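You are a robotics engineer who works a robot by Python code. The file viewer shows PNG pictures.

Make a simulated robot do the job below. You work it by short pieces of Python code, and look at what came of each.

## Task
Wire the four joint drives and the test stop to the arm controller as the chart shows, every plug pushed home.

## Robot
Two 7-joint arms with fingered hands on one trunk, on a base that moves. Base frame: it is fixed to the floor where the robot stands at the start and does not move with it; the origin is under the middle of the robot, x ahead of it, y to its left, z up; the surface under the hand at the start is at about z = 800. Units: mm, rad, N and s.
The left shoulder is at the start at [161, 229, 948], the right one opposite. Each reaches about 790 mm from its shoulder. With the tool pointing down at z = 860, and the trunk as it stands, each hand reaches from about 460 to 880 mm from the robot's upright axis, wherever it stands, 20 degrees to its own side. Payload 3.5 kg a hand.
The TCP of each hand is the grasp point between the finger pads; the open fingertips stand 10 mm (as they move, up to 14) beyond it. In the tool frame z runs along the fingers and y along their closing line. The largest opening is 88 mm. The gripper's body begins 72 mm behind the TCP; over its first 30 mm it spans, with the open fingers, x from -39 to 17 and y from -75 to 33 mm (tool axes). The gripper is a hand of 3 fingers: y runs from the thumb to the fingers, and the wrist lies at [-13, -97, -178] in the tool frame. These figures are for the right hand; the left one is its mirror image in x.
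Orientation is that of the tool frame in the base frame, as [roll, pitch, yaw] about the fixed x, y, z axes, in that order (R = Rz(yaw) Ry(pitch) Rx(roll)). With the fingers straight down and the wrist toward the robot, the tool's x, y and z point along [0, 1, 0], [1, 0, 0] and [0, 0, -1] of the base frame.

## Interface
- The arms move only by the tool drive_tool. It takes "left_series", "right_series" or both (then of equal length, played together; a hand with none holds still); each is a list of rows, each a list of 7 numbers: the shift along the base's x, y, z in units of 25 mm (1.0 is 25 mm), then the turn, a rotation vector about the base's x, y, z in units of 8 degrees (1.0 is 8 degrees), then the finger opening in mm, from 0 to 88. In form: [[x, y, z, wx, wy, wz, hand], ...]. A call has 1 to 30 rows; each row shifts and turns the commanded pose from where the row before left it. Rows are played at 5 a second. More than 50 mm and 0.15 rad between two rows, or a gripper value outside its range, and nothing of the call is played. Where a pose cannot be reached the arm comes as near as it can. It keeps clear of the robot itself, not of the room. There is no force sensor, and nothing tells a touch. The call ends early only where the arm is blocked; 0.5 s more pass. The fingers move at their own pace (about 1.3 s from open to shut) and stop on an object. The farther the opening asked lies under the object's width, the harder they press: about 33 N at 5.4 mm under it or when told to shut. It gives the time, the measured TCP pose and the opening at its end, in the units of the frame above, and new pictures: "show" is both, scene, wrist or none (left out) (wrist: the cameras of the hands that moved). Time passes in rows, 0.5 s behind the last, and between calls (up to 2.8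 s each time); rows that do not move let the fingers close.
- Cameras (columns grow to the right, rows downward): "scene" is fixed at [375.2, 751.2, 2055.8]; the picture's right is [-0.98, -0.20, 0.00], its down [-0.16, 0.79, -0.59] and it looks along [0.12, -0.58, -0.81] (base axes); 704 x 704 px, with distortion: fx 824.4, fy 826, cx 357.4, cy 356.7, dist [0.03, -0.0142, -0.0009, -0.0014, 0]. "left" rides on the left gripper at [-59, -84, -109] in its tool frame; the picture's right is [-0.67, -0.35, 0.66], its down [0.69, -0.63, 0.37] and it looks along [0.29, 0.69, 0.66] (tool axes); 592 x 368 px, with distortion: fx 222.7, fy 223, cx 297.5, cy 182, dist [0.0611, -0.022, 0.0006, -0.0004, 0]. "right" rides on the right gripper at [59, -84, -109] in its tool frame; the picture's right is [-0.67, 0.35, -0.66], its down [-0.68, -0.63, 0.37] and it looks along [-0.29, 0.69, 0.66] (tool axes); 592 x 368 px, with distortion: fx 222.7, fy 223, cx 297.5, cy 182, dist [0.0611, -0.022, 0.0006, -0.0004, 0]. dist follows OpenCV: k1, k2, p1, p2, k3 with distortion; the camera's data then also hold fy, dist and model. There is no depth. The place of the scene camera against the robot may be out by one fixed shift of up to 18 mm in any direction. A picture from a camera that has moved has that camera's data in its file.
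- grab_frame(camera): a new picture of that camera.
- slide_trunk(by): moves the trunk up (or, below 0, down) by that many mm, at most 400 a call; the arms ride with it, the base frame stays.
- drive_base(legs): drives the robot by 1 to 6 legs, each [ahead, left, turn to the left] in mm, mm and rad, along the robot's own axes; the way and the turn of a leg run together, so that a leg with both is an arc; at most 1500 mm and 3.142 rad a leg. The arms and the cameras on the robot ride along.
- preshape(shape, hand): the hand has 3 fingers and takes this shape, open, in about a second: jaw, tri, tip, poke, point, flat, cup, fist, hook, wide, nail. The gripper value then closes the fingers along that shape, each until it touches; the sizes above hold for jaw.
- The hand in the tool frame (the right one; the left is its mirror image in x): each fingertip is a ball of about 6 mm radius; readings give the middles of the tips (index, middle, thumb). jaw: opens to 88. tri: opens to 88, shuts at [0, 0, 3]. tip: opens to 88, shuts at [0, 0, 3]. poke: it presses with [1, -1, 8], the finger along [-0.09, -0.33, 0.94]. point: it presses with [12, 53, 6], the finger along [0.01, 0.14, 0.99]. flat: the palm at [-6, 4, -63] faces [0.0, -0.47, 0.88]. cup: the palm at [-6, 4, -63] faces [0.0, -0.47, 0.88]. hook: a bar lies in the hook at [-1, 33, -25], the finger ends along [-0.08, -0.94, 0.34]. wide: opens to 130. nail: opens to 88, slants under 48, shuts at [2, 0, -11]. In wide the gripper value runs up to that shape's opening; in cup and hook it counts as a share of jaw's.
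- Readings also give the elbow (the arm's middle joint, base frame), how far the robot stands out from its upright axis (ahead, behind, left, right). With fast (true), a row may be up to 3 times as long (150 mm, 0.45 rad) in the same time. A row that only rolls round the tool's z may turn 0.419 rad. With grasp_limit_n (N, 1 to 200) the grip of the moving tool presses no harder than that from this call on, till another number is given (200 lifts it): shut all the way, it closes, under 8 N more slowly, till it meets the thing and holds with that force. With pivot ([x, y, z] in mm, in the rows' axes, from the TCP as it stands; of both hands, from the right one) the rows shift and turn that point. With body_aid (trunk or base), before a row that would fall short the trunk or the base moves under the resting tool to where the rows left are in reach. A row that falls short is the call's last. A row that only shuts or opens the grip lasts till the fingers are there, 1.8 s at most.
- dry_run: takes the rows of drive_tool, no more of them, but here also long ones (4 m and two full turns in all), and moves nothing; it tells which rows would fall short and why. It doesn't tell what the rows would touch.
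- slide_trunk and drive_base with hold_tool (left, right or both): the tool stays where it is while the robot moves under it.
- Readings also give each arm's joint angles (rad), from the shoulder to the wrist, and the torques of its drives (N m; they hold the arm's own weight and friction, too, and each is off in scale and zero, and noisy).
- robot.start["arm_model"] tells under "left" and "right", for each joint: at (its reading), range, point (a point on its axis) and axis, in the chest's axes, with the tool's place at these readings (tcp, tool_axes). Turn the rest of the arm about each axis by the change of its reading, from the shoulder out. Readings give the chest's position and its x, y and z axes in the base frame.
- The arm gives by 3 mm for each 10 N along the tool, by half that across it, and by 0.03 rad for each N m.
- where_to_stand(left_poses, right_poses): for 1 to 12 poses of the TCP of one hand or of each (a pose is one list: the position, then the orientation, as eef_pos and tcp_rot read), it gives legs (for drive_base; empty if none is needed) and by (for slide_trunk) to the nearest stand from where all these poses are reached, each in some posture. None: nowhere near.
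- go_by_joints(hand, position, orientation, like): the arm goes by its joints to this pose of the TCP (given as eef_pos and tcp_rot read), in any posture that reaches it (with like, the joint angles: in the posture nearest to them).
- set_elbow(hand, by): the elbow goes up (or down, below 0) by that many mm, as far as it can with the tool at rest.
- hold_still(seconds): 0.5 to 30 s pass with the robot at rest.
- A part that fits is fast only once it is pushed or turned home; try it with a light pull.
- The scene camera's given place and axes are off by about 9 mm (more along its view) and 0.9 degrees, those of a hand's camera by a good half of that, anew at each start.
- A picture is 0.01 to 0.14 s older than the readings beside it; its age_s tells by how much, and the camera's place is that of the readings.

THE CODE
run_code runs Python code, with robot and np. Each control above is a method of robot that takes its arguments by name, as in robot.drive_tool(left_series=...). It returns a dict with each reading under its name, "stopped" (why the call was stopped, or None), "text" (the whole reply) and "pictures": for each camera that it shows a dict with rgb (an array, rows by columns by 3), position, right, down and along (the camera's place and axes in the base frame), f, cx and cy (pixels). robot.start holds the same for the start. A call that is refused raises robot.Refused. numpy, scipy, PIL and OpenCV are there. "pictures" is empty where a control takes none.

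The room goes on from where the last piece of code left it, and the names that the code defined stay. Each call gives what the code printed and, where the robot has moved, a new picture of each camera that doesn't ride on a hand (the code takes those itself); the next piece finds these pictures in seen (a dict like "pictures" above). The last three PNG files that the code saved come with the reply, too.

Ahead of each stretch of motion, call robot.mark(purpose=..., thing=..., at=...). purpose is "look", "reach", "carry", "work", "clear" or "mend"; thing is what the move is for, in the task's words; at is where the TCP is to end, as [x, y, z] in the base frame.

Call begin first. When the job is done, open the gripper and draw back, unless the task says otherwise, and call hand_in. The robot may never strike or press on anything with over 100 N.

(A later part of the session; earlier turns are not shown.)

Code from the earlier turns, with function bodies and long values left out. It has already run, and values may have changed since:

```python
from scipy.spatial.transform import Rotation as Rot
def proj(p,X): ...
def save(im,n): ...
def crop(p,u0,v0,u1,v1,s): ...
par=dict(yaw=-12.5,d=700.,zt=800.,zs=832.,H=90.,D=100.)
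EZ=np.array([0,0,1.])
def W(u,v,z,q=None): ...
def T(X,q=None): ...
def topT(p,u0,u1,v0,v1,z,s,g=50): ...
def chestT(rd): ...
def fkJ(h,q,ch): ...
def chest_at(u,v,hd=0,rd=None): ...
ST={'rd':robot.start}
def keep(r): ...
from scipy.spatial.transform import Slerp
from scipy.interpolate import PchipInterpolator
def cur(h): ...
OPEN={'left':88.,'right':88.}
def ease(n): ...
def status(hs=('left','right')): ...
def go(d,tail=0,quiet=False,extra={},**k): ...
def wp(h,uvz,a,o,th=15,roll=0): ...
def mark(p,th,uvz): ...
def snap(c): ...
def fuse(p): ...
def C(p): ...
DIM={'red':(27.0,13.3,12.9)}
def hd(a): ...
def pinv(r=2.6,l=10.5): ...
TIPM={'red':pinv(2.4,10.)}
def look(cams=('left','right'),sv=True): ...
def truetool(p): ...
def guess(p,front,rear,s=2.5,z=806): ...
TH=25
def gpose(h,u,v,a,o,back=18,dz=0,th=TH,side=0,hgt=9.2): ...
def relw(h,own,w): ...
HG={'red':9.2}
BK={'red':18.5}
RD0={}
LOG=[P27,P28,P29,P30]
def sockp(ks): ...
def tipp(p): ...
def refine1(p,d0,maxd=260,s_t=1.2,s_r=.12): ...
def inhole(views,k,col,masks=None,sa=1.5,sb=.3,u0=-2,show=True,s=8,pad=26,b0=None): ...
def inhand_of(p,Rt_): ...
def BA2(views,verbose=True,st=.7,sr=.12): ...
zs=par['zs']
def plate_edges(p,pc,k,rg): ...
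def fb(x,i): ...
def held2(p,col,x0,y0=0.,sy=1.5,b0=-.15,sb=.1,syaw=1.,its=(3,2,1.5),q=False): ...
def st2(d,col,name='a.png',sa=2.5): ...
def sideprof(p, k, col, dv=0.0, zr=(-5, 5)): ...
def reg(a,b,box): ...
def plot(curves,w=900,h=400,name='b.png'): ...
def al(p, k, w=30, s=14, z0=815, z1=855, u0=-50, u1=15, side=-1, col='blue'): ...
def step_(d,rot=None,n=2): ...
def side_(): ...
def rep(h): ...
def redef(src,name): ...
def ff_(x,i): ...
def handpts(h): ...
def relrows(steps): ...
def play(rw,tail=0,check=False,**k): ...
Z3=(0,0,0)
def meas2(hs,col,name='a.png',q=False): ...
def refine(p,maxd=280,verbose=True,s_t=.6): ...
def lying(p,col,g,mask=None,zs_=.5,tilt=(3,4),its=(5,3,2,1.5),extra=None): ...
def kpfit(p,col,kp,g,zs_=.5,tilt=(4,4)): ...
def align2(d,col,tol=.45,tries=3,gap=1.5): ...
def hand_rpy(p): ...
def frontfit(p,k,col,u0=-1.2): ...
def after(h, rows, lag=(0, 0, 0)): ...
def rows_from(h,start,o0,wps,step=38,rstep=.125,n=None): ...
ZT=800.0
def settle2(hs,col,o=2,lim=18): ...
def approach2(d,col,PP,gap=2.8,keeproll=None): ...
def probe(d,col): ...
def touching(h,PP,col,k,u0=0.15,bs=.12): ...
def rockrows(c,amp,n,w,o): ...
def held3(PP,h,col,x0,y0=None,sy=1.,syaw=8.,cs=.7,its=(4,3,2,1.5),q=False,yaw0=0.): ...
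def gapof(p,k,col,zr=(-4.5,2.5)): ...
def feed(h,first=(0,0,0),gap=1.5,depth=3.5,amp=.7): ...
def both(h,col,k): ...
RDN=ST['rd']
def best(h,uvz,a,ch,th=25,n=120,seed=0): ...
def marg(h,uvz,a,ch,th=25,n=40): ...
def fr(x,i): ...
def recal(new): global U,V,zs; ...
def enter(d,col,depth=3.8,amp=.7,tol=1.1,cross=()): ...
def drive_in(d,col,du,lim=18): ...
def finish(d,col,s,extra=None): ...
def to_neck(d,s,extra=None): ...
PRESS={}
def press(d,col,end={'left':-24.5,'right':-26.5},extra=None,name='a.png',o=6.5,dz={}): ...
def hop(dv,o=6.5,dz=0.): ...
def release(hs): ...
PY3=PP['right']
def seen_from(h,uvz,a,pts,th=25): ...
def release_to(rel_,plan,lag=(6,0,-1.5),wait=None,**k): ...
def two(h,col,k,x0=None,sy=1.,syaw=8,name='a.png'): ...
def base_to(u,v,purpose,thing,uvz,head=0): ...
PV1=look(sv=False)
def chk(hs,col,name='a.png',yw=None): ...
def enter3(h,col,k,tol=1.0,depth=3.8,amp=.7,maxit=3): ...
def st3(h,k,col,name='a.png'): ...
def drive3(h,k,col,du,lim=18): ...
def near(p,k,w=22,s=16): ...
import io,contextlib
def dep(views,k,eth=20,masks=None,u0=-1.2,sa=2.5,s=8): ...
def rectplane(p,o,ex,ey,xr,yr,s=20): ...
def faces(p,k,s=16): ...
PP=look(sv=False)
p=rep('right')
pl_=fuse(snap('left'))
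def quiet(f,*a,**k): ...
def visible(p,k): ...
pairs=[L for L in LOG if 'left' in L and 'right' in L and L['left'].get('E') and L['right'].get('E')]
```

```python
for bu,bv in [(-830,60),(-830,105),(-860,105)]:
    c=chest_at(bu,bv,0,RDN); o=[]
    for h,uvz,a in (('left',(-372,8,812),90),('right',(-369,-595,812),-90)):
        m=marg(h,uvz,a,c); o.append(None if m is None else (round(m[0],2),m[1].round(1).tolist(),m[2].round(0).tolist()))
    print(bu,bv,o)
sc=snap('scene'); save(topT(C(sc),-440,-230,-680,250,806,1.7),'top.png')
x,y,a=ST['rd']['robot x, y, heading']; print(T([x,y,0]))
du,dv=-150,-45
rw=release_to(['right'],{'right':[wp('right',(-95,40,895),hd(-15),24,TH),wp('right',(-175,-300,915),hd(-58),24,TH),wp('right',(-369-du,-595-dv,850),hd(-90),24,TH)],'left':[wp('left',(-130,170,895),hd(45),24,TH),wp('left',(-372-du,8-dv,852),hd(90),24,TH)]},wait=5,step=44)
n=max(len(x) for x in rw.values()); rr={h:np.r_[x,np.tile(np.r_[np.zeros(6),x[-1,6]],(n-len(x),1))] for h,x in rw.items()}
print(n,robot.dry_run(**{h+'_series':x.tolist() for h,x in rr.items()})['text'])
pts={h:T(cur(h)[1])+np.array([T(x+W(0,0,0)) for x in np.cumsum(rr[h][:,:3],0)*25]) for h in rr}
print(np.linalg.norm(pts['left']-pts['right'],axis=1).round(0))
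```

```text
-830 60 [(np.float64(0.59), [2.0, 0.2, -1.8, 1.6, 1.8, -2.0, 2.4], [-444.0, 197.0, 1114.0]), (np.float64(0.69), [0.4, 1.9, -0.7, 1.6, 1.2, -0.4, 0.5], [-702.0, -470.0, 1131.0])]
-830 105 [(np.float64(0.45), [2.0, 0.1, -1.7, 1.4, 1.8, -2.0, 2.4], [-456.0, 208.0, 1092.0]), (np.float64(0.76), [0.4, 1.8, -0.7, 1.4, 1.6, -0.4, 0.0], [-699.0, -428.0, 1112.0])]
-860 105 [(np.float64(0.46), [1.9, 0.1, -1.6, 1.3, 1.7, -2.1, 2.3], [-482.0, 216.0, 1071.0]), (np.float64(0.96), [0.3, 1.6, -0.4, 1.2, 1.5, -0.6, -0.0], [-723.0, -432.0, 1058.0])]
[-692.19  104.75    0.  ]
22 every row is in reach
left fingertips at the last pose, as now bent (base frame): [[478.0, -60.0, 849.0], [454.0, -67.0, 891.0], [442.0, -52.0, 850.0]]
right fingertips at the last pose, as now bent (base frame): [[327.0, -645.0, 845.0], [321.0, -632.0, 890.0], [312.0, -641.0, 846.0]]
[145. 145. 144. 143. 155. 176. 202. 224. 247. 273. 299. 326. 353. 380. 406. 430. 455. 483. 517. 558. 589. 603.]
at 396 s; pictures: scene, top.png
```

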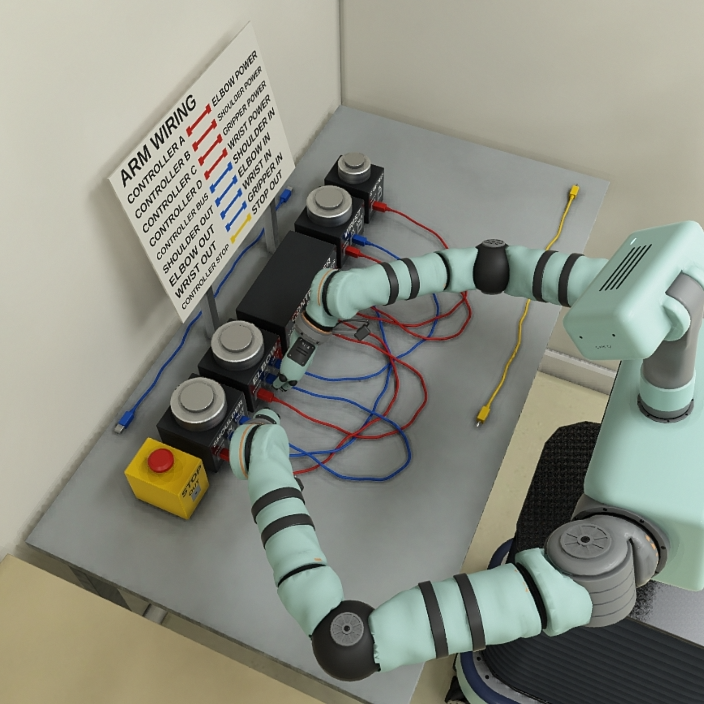

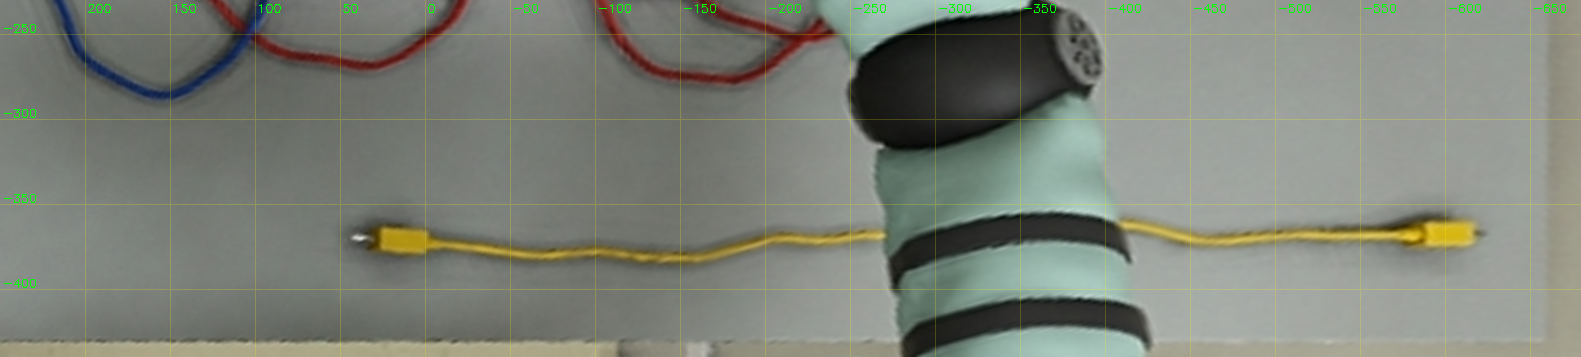

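```python
mark('clear','blue plug in elbow IN',(-219,-550,850))
r=play(rw,grasp_limit_n=7); status()
tl,tr=T(cur('left')[1]),T(cur('right')[1]); sh=((np.array([-371,8.5])-tl[:2])+(np.array([-367.5,-597.5])-tr[:2]))/2; print(sh)
if not r.get('stopped'):
    mark('reach','yellow lead for the test stop',(-371,8,852))
    r=keep(robot.drive_base(legs=[[float(sh[0]),float(sh[1]),0.]])); status(); x,y,a=r['robot x, y, heading']; print(T([x,y,0]),np.degrees(a)-par['yaw'])
    PP=look()
```

```text
left T [-222.7   50.9  850.1] open 27.0 elbow [-297.  257. 1117.] q [ 2.02  0.25 -1.63  1.65  1.91 -2.15  2.44]
right T [-218.4 -551.4  850.2] open 23.4 elbow [-560. -416. 1155.] q [ 0.41  1.98 -0.76  1.59  1.42 -0.41  0.37]
[-148.71  -44.25]
left T [-371.     6.5  850.7] open 27.0 elbow [-449.  214. 1118.] q [ 2.02  0.25 -1.63  1.65  1.91 -2.15  2.44]
right T [-370.4 -596.4  849.1] open 23.4 elbow [-714. -461. 1158.] q [ 0.41  1.98 -0.76  1.59  1.42 -0.41  0.37]
[-839.48   61.18    0.  ] -0.27808645568988055
at 404 s; pictures: scene, left.png, right.png
```

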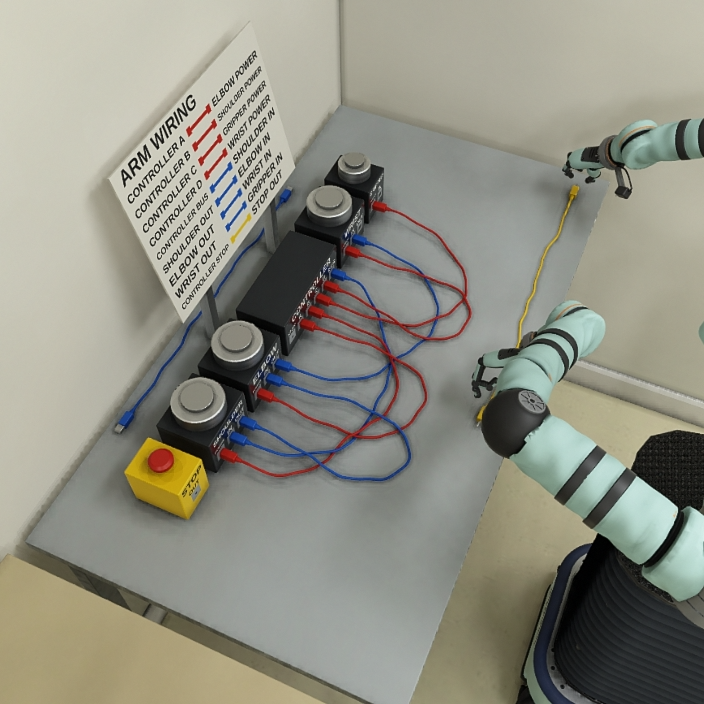

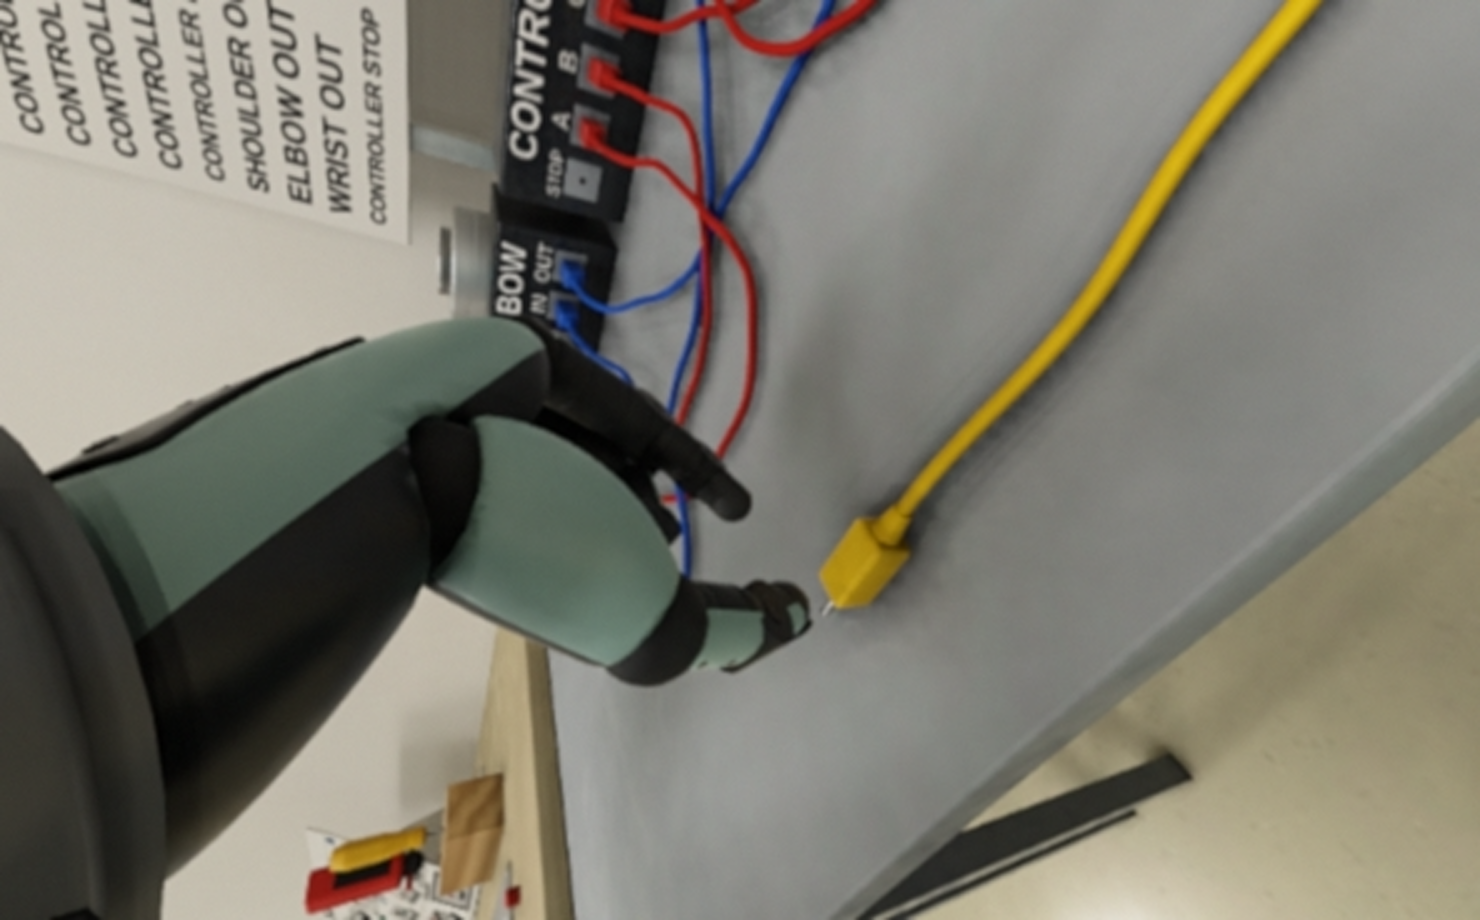

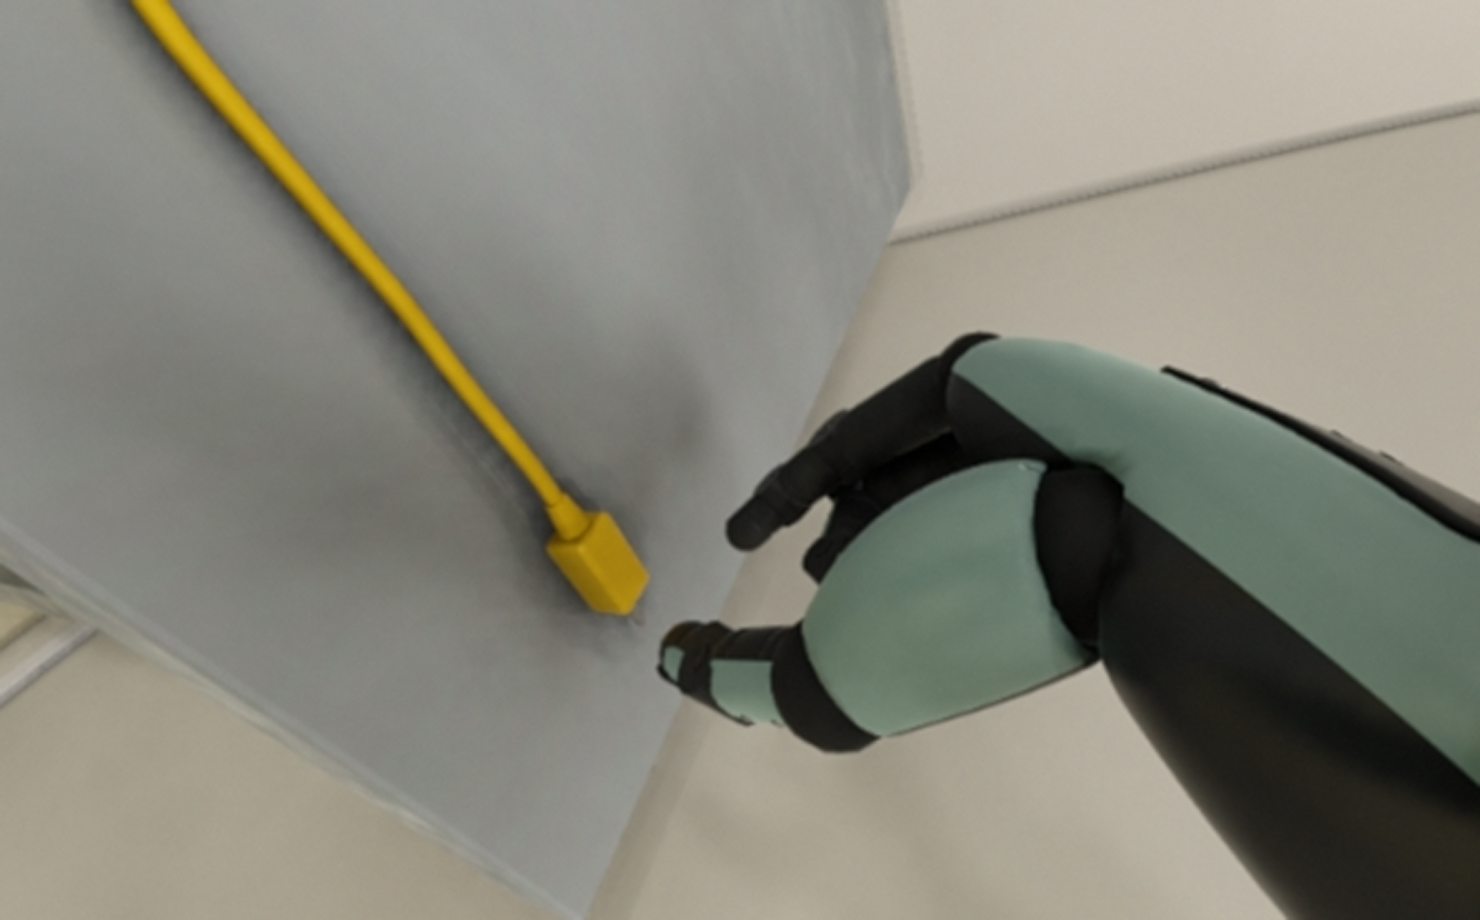

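```python
DIM['yellow']=(27.25,13.45,13.3,10.4,4.35,2.85); TIPM['yellow']=pinv(1.75,14); HG['yellow']=11.7; BK['yellow']=18.5
for c in PP: refine(PP[c],maxd=500)
xl,im1=lying(PP['left'],'yellow',guess(PP['left'],(842,595),(885,540),z=807),tilt=(1,1))
xr,im2=lying(PP['right'],'yellow',guess(PP['right'],(632,593),(575,535),z=807),tilt=(1,1)); save(np.hstack([im1,im2]),'a.png')
def ytop(p,x,s=14):
    a=hd(x[2]); b=np.cross(EZ,a); im=rectplane(p,W(x[0],x[1],ZT+6.65),a,b,(-8,22),(-8,8),s)
    for u_ in (0,10,12,14,16): im[::5,int((u_+8)*s)]=(0,255,0)
    for y in (-1.75,1.75): im[int((y+8)*s),::5]=(0,255,0)
    return im
save(np.vstack([ytop(PP['left'],xl,30),ytop(PP['right'],xr,30),ytop(PY3,xr,30)]),'b.png')
```

```text
left refined [-0.34 -0.47  0.16] [ 0.04 -0.03 -0.08] n 164 / 164 ['A', 'B', 'C', 'CS', 'EO'] res 0.19 [116, 116, 116, 116, 116]
right no plates
yellow lying [-370.44   29.17   85.3    -0.47    0.06    0.73] sd [0.27 0.4  0.5  0.34 0.84 0.69] res 0.12 79 max u -367.6
yellow lying [-367.76 -609.96  -89.58   -0.44   -0.01    0.31] sd [0.21 0.32 0.48 0.3  0.79 0.68] res 0.08 90 max u -365.9
at 404 s; pictures: a.png, b.png
```

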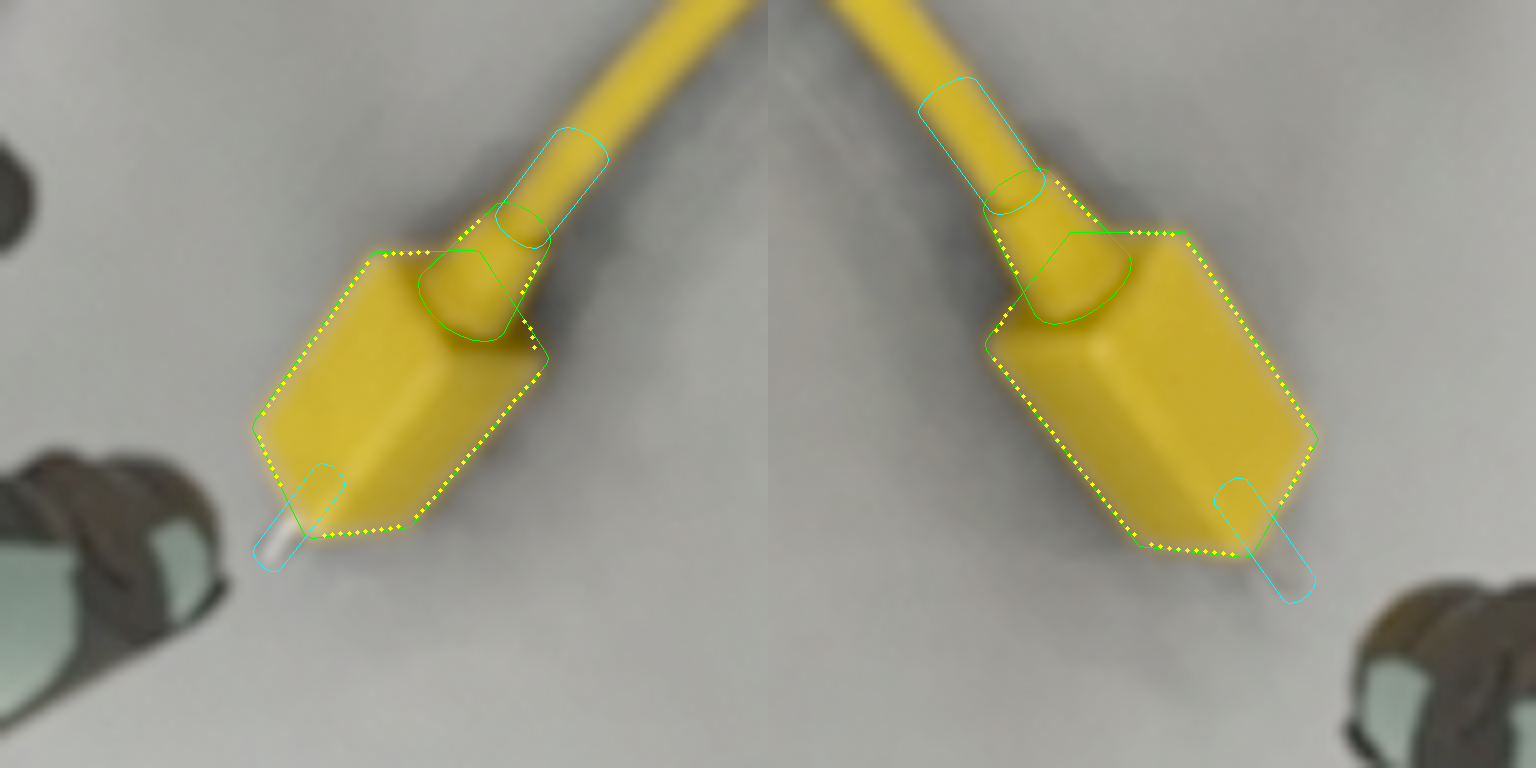

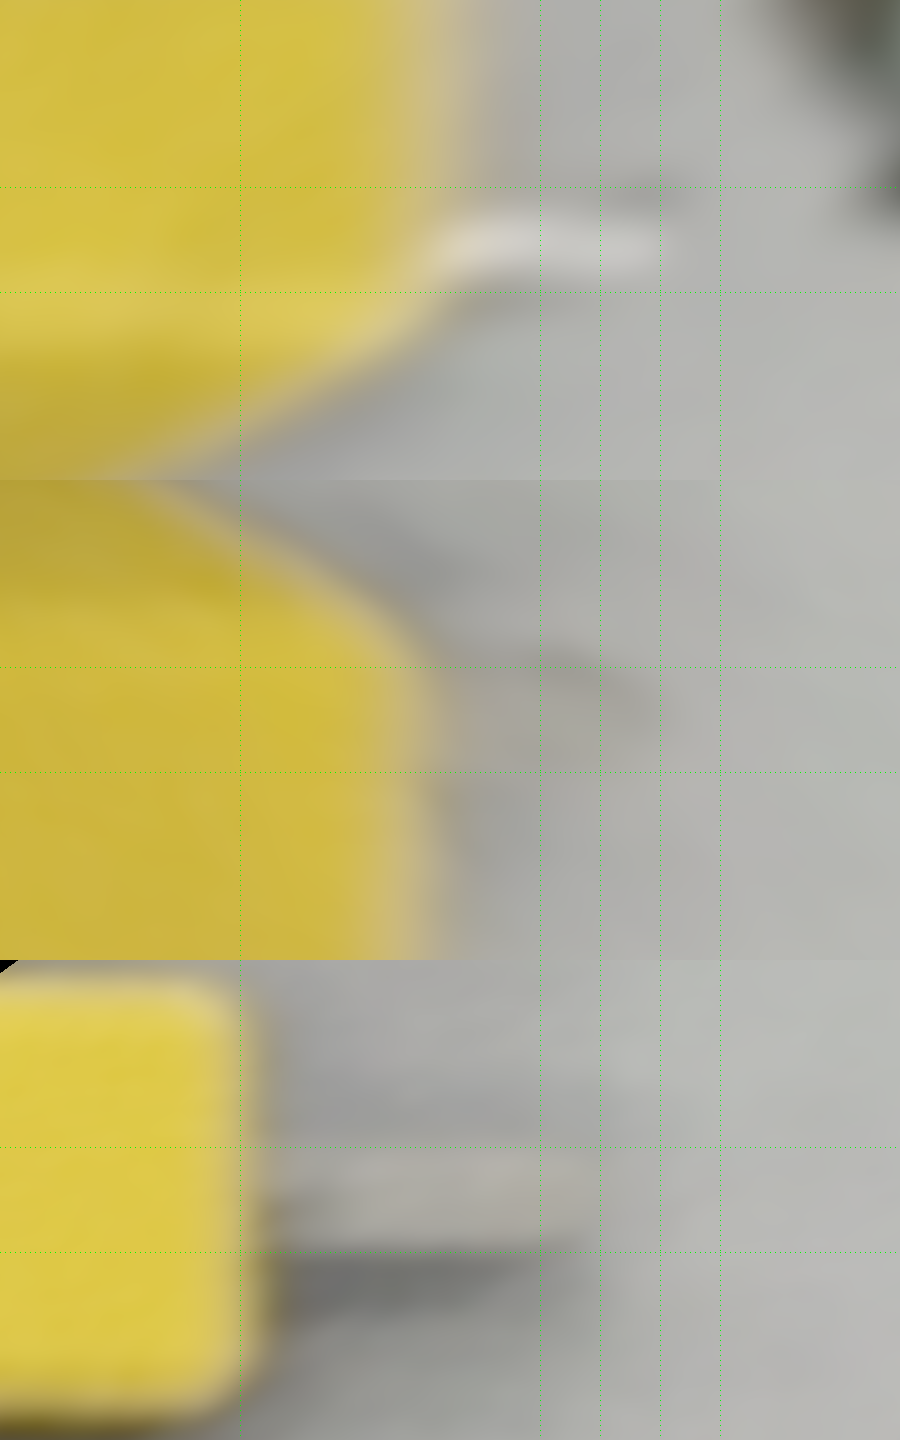

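```python
TIPM['yellow']=pinv(1.75,13.6)
mark('reach','yellow lead for the test stop',(-372,11,812))
OPEN['left']=24.; OPEN['right']=24.
pl={h:[relw(h,PP[h],gpose(h,*g[:3],OPEN[h],dz=18,hgt=11.5,back=18.5)),relw(h,PP[h],gpose(h,*g[:3],OPEN[h],hgt=11.5,back=18.5))] for h,g in (('left',xl),('right',xr))}
go(pl,step=7)
r=settle2(['left','right'],'yellow',lim=7)
PP=chk(['left','right'],'yellow',name='b.png',yw=0)
```

```text
left T [-371.4   12.   812.1] open 27.0 elbow [-441.  226. 1088.] q [ 1.92  0.25 -1.66  1.69  1.74 -2.09  2.38]
right T [-366.4 -589.8  811.3] open 23.4 elbow [-706. -467. 1131.] q [ 0.4   1.88 -0.76  1.58  1.23 -0.42  0.5 ]
  err left [-1.1 -0.   0.5] [ 0.2 -0.2 -0.2]
  err right [ 1.2  2.  -0. ] [-0.  -0.2 -0.1]
left held [16.2   1.29 -3.96  1.63  0.77  0.6   0.    0.    0.   -0.19 -0.25] sd [0.63 0.49 0.42 1.4  0.75 0.9 ] res 0.13 [64] | tip [-370.79   41.93  806.71] rpy [ 1.5  0.6 85.8]
   off [-2.3  1.3  0.9] rpy in hand [1.6 0.8 0.6] tcp z 810.8
right held [18.1  -1.27 -3.94 -1.42  0.48 -0.05  0.    0.    0.   -0.16 -0.25] sd [0.62 0.42 0.41 1.29 0.6  0.67] res 0.17 [71] | tip [-368.15 -621.81  806.79] rpy [ -1.3   0.6 -89.8]
   off [-0.4 -1.3  1. ] rpy in hand [-1.4  0.5 -0.1] tcp z 810.9
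left 12.7 [[-0.1, 10.3, 3.1], [6.7, -3.2, -44.5], [0.1, -11.3, 2.6]]
right 9.5 [[0.5, 12.6, 4.2], [-7.4, -3.1, -46.0], [0.5, -10.6, 2.0]]
left 12.7 [[-0.1, 10.3, 3.1], [6.7, -3.2, -44.5], [0.1, -11.3, 2.6]]
left held [18.33 -0.72 -4.89  0.78  3.01 -2.14 -0.14] sd [0.69 1.05 0.86 1.61 2.16 2.57 0.08] res 0.11 42 | tip [-369.75   41.24  806.  ] rpy [ 0.7  2.8 83. ]
right 9.5 [[0.5, 12.6, 4.2], [-7.4, -3.1, -46.0], [0.5, -10.6, 2.0]]
right held [17.16  0.84 -4.05 -4.03  1.37  1.22 -0.19] sd [0.67 0.9  0.81 1.49 2.02 2.13 0.09] res 0.1 49 | tip [-366.63 -622.16  807.83] rpy [ -3.9   1.5 -88.6]
at 407 s; pictures: scene, a.png, b.png
```

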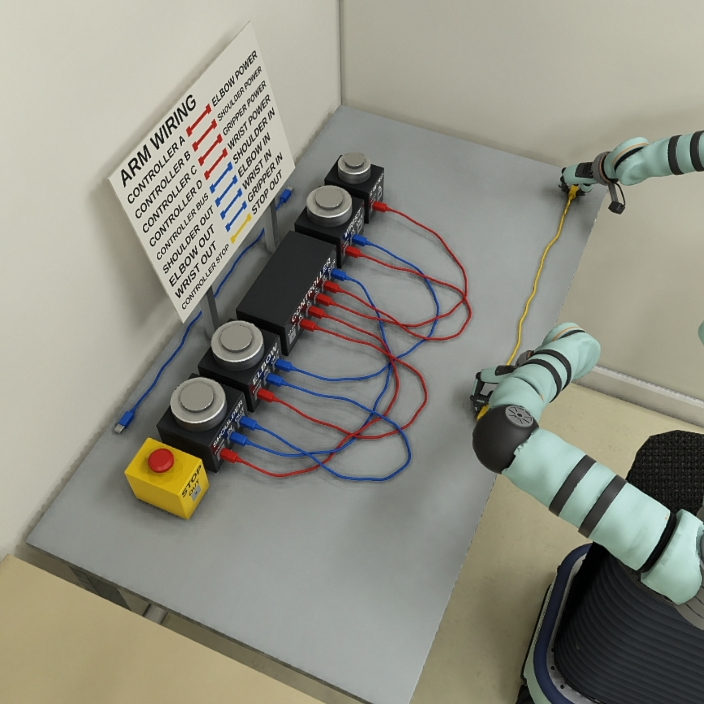

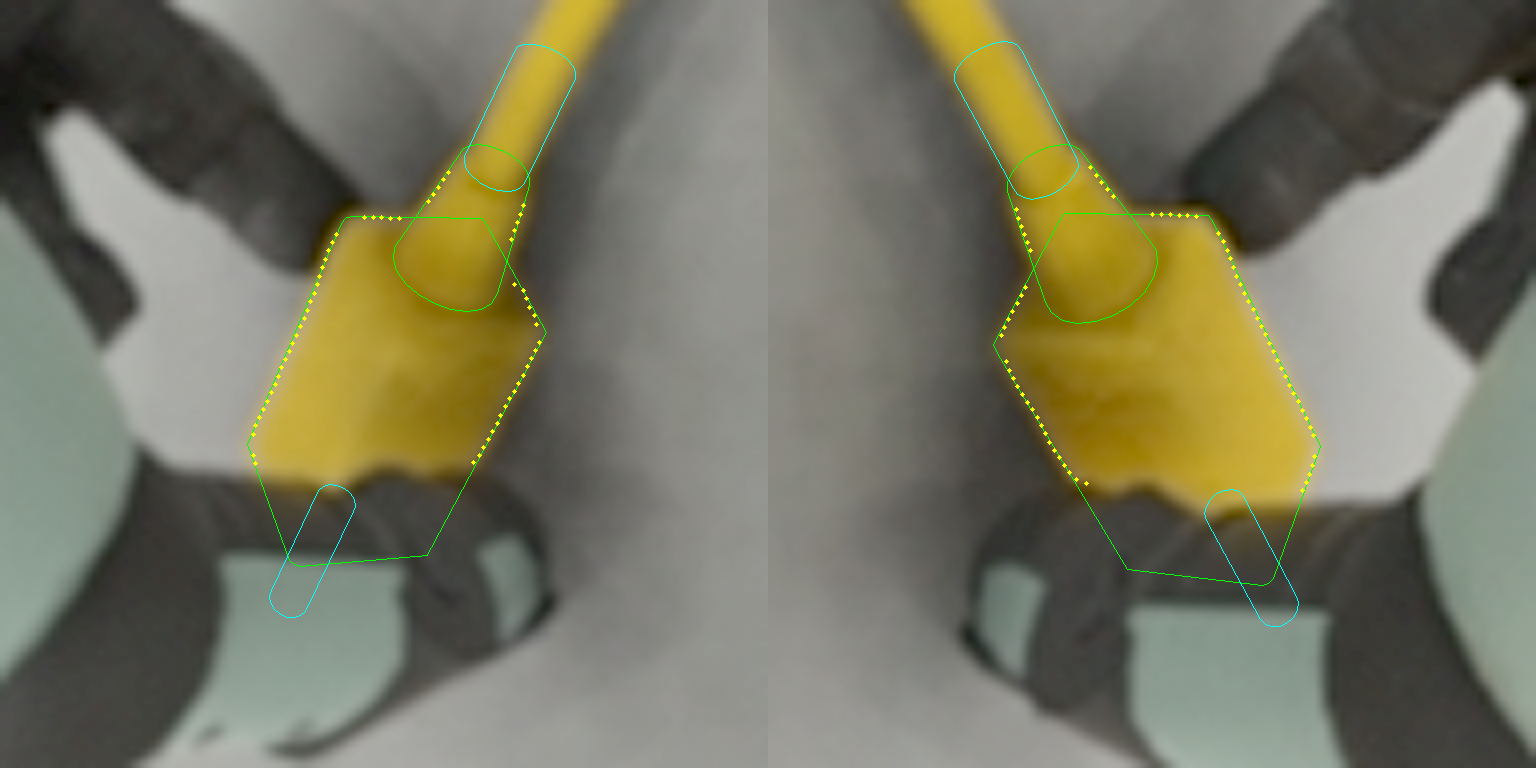

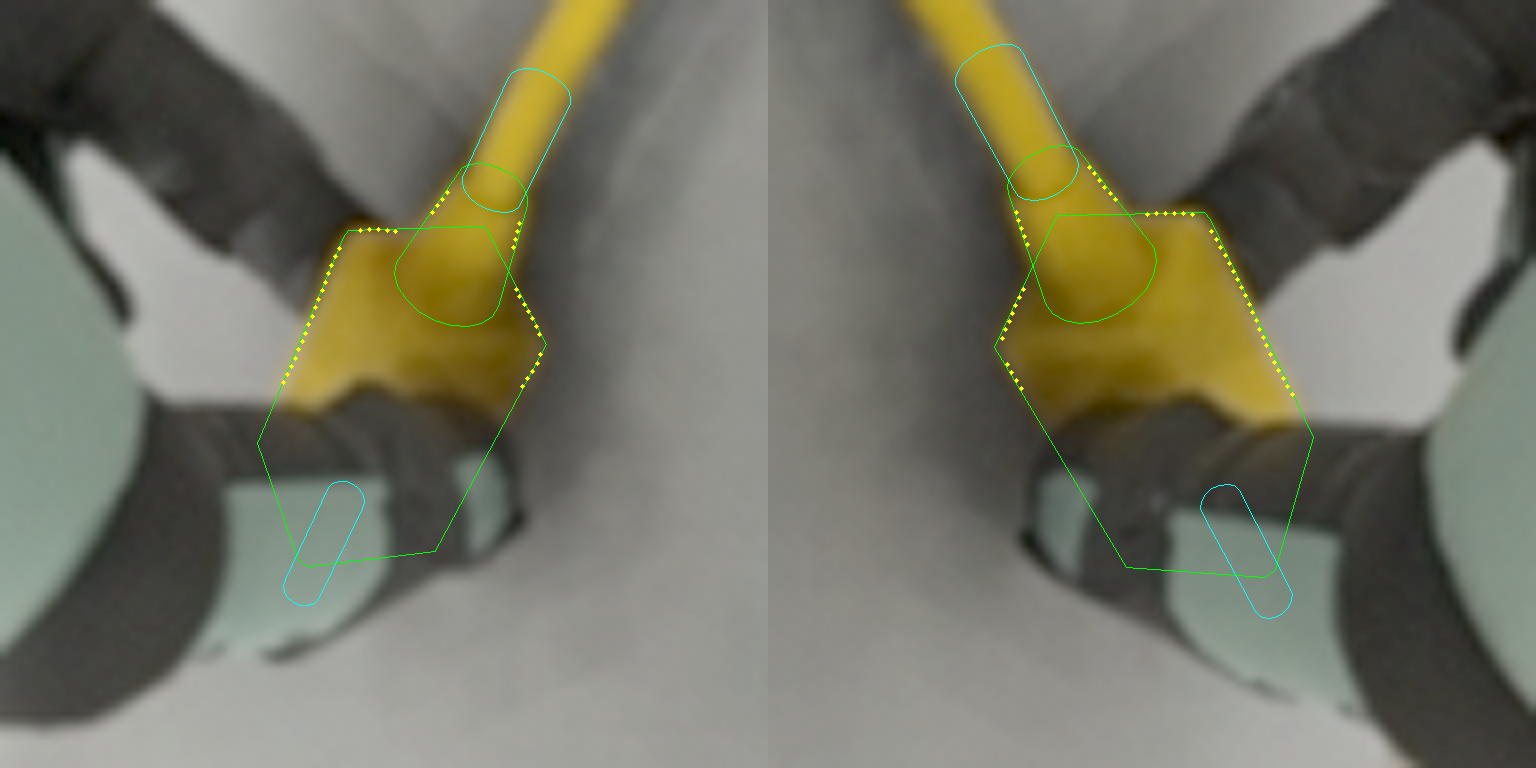

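```python
a=relrows([((0,0,2),Z3,2,1),((0,0,6),Z3,2,1)])
WL=[wp('left',(-366,22,885),hd(82),2,TH),wp('left',(-338,170,975),hd(68),2,TH),wp('left',(-295,325,1000),hd(45),2,TH)]
WR=[wp('right',(-362,-555,885),hd(-86),2,TH),wp('right',(-335,-335,975),hd(-70),2,TH),wp('right',(-295,-105,1000),hd(-45),2,TH)]
def pair_rows(WL,WR,st,n,o=2):
    # both hands pass their way-points at the same moments
    segs=[0]
    P={h:[st[h][1]]+[w[0] for w in Wp] for h,Wp in (('left',WL),('right',WR))}; Rr={h:Rot.from_matrix([st[h][0]]+[w[1] for w in Wp]) for h,Wp in (('left',WL),('right',WR))}
    for i in range(1,len(WL)+1): segs.append(segs[-1]+max(max(np.linalg.norm(P[h][i]-P[h][i-1])/38,(Rr[h][i]*Rr[h][i-1].inv()).magnitude()/.125) for h in P))
    s=np.array(segs)/segs[-1]; t=ease(n); out={}
    for h in P:
        p_=PchipInterpolator(s,np.array([T(q) for q in P[h]]))(t); p_=np.array([W(*q) for q in p_]); r_=Slerp(s,Rr[h])(t)
        out[h]=np.c_[np.diff(p_,axis=0)/25,np.degrees((r_[1:]*r_[:-1].inv()).as_rotvec())/8,np.full(n,o)]
    return out
b=pair_rows(WL,WR,{h:after(h,a) for h in ('left','right')},20); rw={h:np.r_[a,b[h]] for h in b}
pts={h:T(cur(h)[1])+np.array([T(x+W(0,0,0)) for x in np.cumsum(rw[h][:,:3],0)*25]) for h in rw}
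print(np.linalg.norm(pts['left']-pts['right'],axis=1).round(0),pts['left'][:,2].round(0),[np.linalg.norm(rw[h][:,:3],axis=1).max()*25 for h in rw])
mark('carry','yellow lead for the test stop',(-295,325,1000))
r=play(rw,check=True,grasp_limit_n=9); status()
PP=chk(['left','right'],'yellow')
```

```text
[602. 602. 598. 591. 581. 570. 560. 551. 542. 534. 525. 517. 508. 499. 489. 480. 470. 460. 451. 441. 433. 430.] [ 813.  819.  830.  852.  878.  895.  911.  925.  938.  949.  959.  967.  973.  978.  983.  988.  992.  995.  998.  999. 1000. 1000.] [np.float64(26.27393786489162), np.float64(32.4961885717382)]
left T [-294.7  324.7 1002. ] open 11.0 elbow [-600.  561. 1121.] q [ 1.46  1.55 -0.88  2.1   1.72 -1.33  0.47]
right T [-296.6 -105.4 1001.9] open 8.3 elbow [-594. -339. 1249.] q [-0.57  2.54  1.01  1.97  1.69 -0.85  0.66]
left 11.0 [[-0.2, 10.1, 3.7], [7.1, -2.4, -48.7], [-1.0, -11.0, 2.1]]
left held [18.88 -1.24 -4.38  3.07 -1.69 -1.85 -0.17] sd [0.7  1.07 0.99 1.78 2.52 2.57 0.09] res 0.08 34 | tip [-271.28  347.3   997.23] rpy [ 3.2 -1.4 43.3]
right 8.3 [[0.0, 10.7, 2.7], [-6.5, -2.4, -48.8], [3.3, -10.3, 2.7]]
right held [16.75  0.2  -3.63 -0.44 -0.65  0.67 -0.17] sd [0.73 0.94 0.86 1.7  2.31 2.29 0.09] res 0.15 44 | tip [-274.86 -125.47  998.59] rpy [ -0.5  -1.1 -44. ]
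at 414 s; pictures: scene, a.png
```

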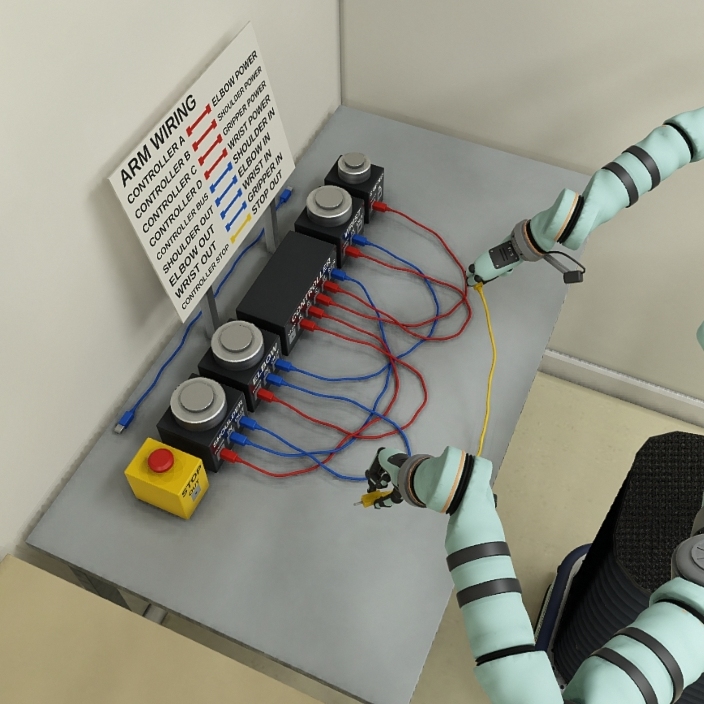

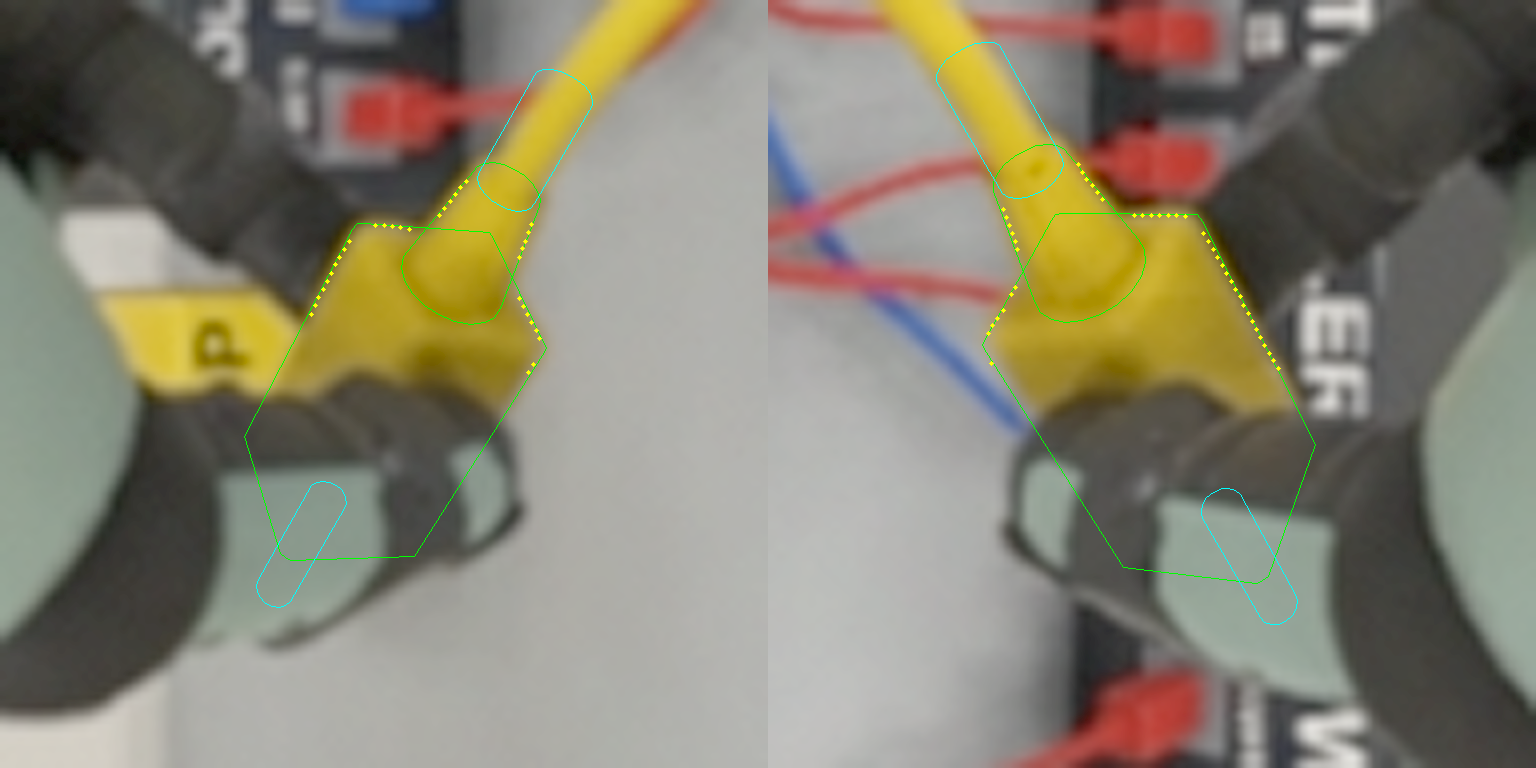

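```python
print([j['range'] for j in robot.start['arm_model']['right']['joints']] if isinstance(robot.start['arm_model']['right'],dict) and 'joints' in robot.start['arm_model']['right'] else robot.start['arm_model']['right'])
x,y,a=ST['rd']['robot x, y, heading']; print(T([x,y,0]),np.degrees(a)-par['yaw'])
du,dv=144,35
def plY(du=0,dv=0):
    return ([wp('left',(-135-du,362-dv,955),hd(20),2,TH),wp('left',(-80-du,361-dv,875),hd(2),2,TH),wp('left',(-48-du,par['v_STOP']-dv,zs+4),hd(0),2,TH)],[wp('right',(-135-du,-15-dv,955),hd(-20),2,TH),wp('right',(-80-du,13-dv,875),hd(-2),2,TH),wp('right',(-48-du,par['v_CS']-dv,zs+4),hd(0),2,TH)])
rw=pair_rows(*plY(du,dv),{h:cur(h) for h in ('left','right')},12)
t=robot.dry_run(**{h+'_series':x.tolist() for h,x in rw.items()}); print(t['text'])
```

```text
{'at': [1.1781, 2.4302, 0.01868, 1.72927, 2.86705, -1.87326, 1.00932], 'range': [[-1.15192, 2.96706], [-0.40143, 2.56563], [-2.56563, 2.56563], [0.03491, 2.51327], [-2.86234, 2.86234], [-2.86234, 2.86234], [-3.00197, 3.00197]], 'point': [[35.5, -172.3, 0.0], [53.8, -236.0, 11.8], [9.3, -303.7, 51.8], [-84.0, -453.4, 170.8], [-56.3, -436.9, 261.2], [28.7, -359.3, 417.8], [77.7, -359.3, 393.0]], 'axis': [[-0.0016, -0.9551, 0.2962], [-0.3788, -0.2735, -0.8841], [-0.4926, -0.7492, 0.4428], [-0.7905, 0.598, 0.1325], [0.4373, 0.3995, 0.8057], [0.7769, -0.4618, 0.4281], [0.8925, 0.0002, -0.4511]], 'slides': [False, False, False, False, False, False, False], 'tcp': [194.1, -346.5, 301.0], 'tool_axes': [[0.0003, 1.0, 0.0011], [0.8974, -0.0008, 0.4413], [0.4413, 0.0008, -0.8974]]}
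[-839.29   61.23    0.  ] -0.27808645568988055
right hand would fall short: row 6, 7, 8, 9, 10, 11, 12 (row 6: joint 1, 2 at its end (1 is at the shoulder); short by 19.0 mm and 0.087 rad; another posture of the arm reaches the last pose; with body_aid the robot looks for a place from which the rows are in reach)
left fingertips at the last pose, as now bent (base frame): [[551.0, 193.0, 836.0], [538.0, 208.0, 886.0], [555.0, 214.0, 836.0]]
right fingertips at the last pose, as now bent (base frame): [[476.0, -123.0, 835.0], [458.0, -132.0, 885.0], [469.0, -143.0, 834.0]]
at 414 s; pictures: scene
```

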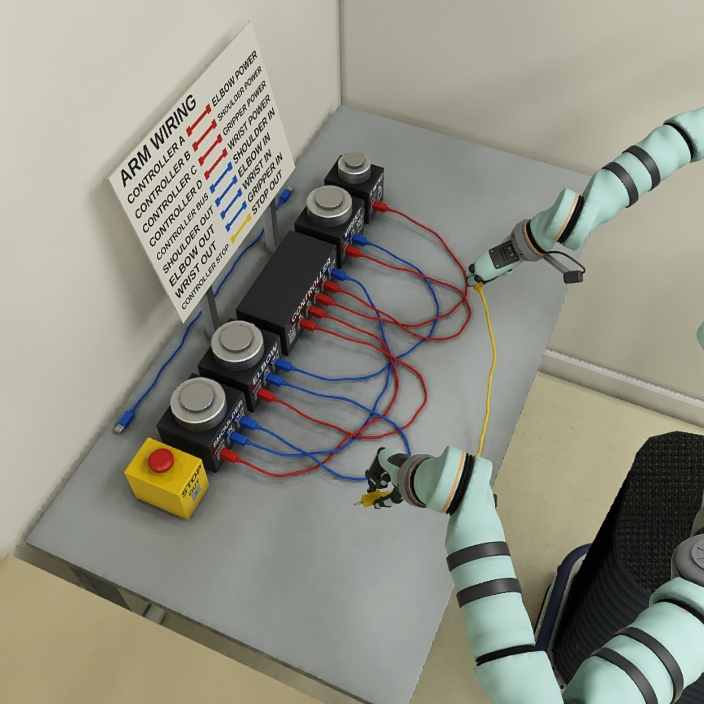

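```python
ch=chestT(ST['rd']); q0=np.array(ST['rd']['right_joint angles'])
def selfmotion(h,q0,ch,sgn,n=400,st=.02):
    R0,p0,_,_=fkJ(h,q0,ch); q=q0.copy(); out=[]; prev=None
    for i in range(n):
        for _ in range(3):
            R,p,pts,J=fkJ(h,q,ch); Js=J.copy(); Js[:3]/=300; e=np.r_[(p0-p)/300,Rot.from_matrix(R0@R.T).as_rotvec()]; q=q+np.linalg.pinv(Js)@e
        nv=np.linalg.svd(Js)[2][-1]
        if prev is None: nv*=sgn*np.sign(nv[0])
        elif nv@prev<0: nv=-nv
        prev=nv; out.append(np.r_[q,T(pts[3])]); q=q+nv*st
    return np.array(out)
for sg in (1,-1):
    o=selfmotion('right',q0,ch,sg,260); print(o[::20].round(2))
```

```text
[[  -0.57    2.54    1.01    1.97    1.69   -0.85    0.66 -594.43 -336.9  1249.05]
 [  -0.36    2.65    0.75    1.98    1.73   -0.65    0.62 -607.94 -309.09 1280.38]
 [  -0.21    2.79    0.52    1.99    1.81   -0.43    0.55 -622.51 -269.81 1308.67]
 [  -0.12    2.93    0.36    2.      1.99   -0.24    0.37 -633.86 -230.03 1325.89]
 [  -0.09    3.01    0.29    2.      2.26   -0.16    0.1  -638.88 -208.39 1331.63]
 [  -0.07    3.05    0.26    2.      2.54   -0.12   -0.17 -641.19 -197.14 1333.72]
 [  -0.07    3.08    0.24    2.      2.82   -0.11   -0.45 -642.63 -189.5  1334.81]
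 [  -0.06    3.1     0.22    2.      3.11   -0.1    -0.73 -643.77 -183.11 1335.52]
 [  -0.06    3.12    0.2     2.      3.4    -0.1    -1.   -644.85 -176.8  1336.04]
 [  -0.05    3.15    0.18    2.      3.69   -0.12   -1.27 -646.03 -169.5  1336.44]
 [  -0.04    3.19    0.15    2.      3.99   -0.14   -1.53 -647.56 -159.45 1336.63]
 [  -0.03    3.25    0.11    2.      4.29   -0.2    -1.77 -649.88 -142.26 1335.97]
 [  -0.03    3.37    0.02    2.      4.59   -0.35   -1.93 -653.3  -107.79 1330.87]]
[[  -0.57    2.54    1.01    1.97    1.69   -0.85    0.66 -594.43 -336.9  1249.05]
 [  -0.79    2.49    1.29    1.96    1.66   -1.01    0.68 -582.79 -354.96 1218.23]
 [  -1.03    2.47    1.57    1.96    1.63   -1.17    0.69 -572.47 -366.37 1187.55]
 [  -1.27    2.49    1.85    1.96    1.61   -1.32    0.7  -562.74 -372.63 1155.23]
 [  -1.5     2.54    2.12    1.97    1.59   -1.49    0.71 -553.01 -373.4  1118.88]
 [  -1.71    2.64    2.39    1.98    1.57   -1.68    0.71 -543.05 -366.17 1076.36]
 [  -1.87    2.8     2.63    1.99    1.56   -1.91    0.71 -533.56 -346.59 1028.24]
 [  -1.98    2.99    2.83    1.99    1.55   -2.16    0.71 -526.2  -311.3   980.13]
 [  -2.04    3.22    3.01    2.      1.54   -2.44    0.7  -522.67 -260.9   940.03]
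 [  -2.05    3.46    3.18    2.      1.52   -2.71    0.68 -523.94 -198.91  914.25]
 [  -2.01    3.7     3.36    1.99    1.43   -2.92    0.59 -530.34 -130.13  907.08]
 [  -1.96    3.87    3.5     1.99    1.2    -2.9     0.36 -537.65  -82.93  914.08]
 [  -1.9     3.98    3.61    1.99    0.96   -2.79    0.12 -544.22  -50.84  924.87]]
at 414 s; pictures: none, as the robot has not moved
```

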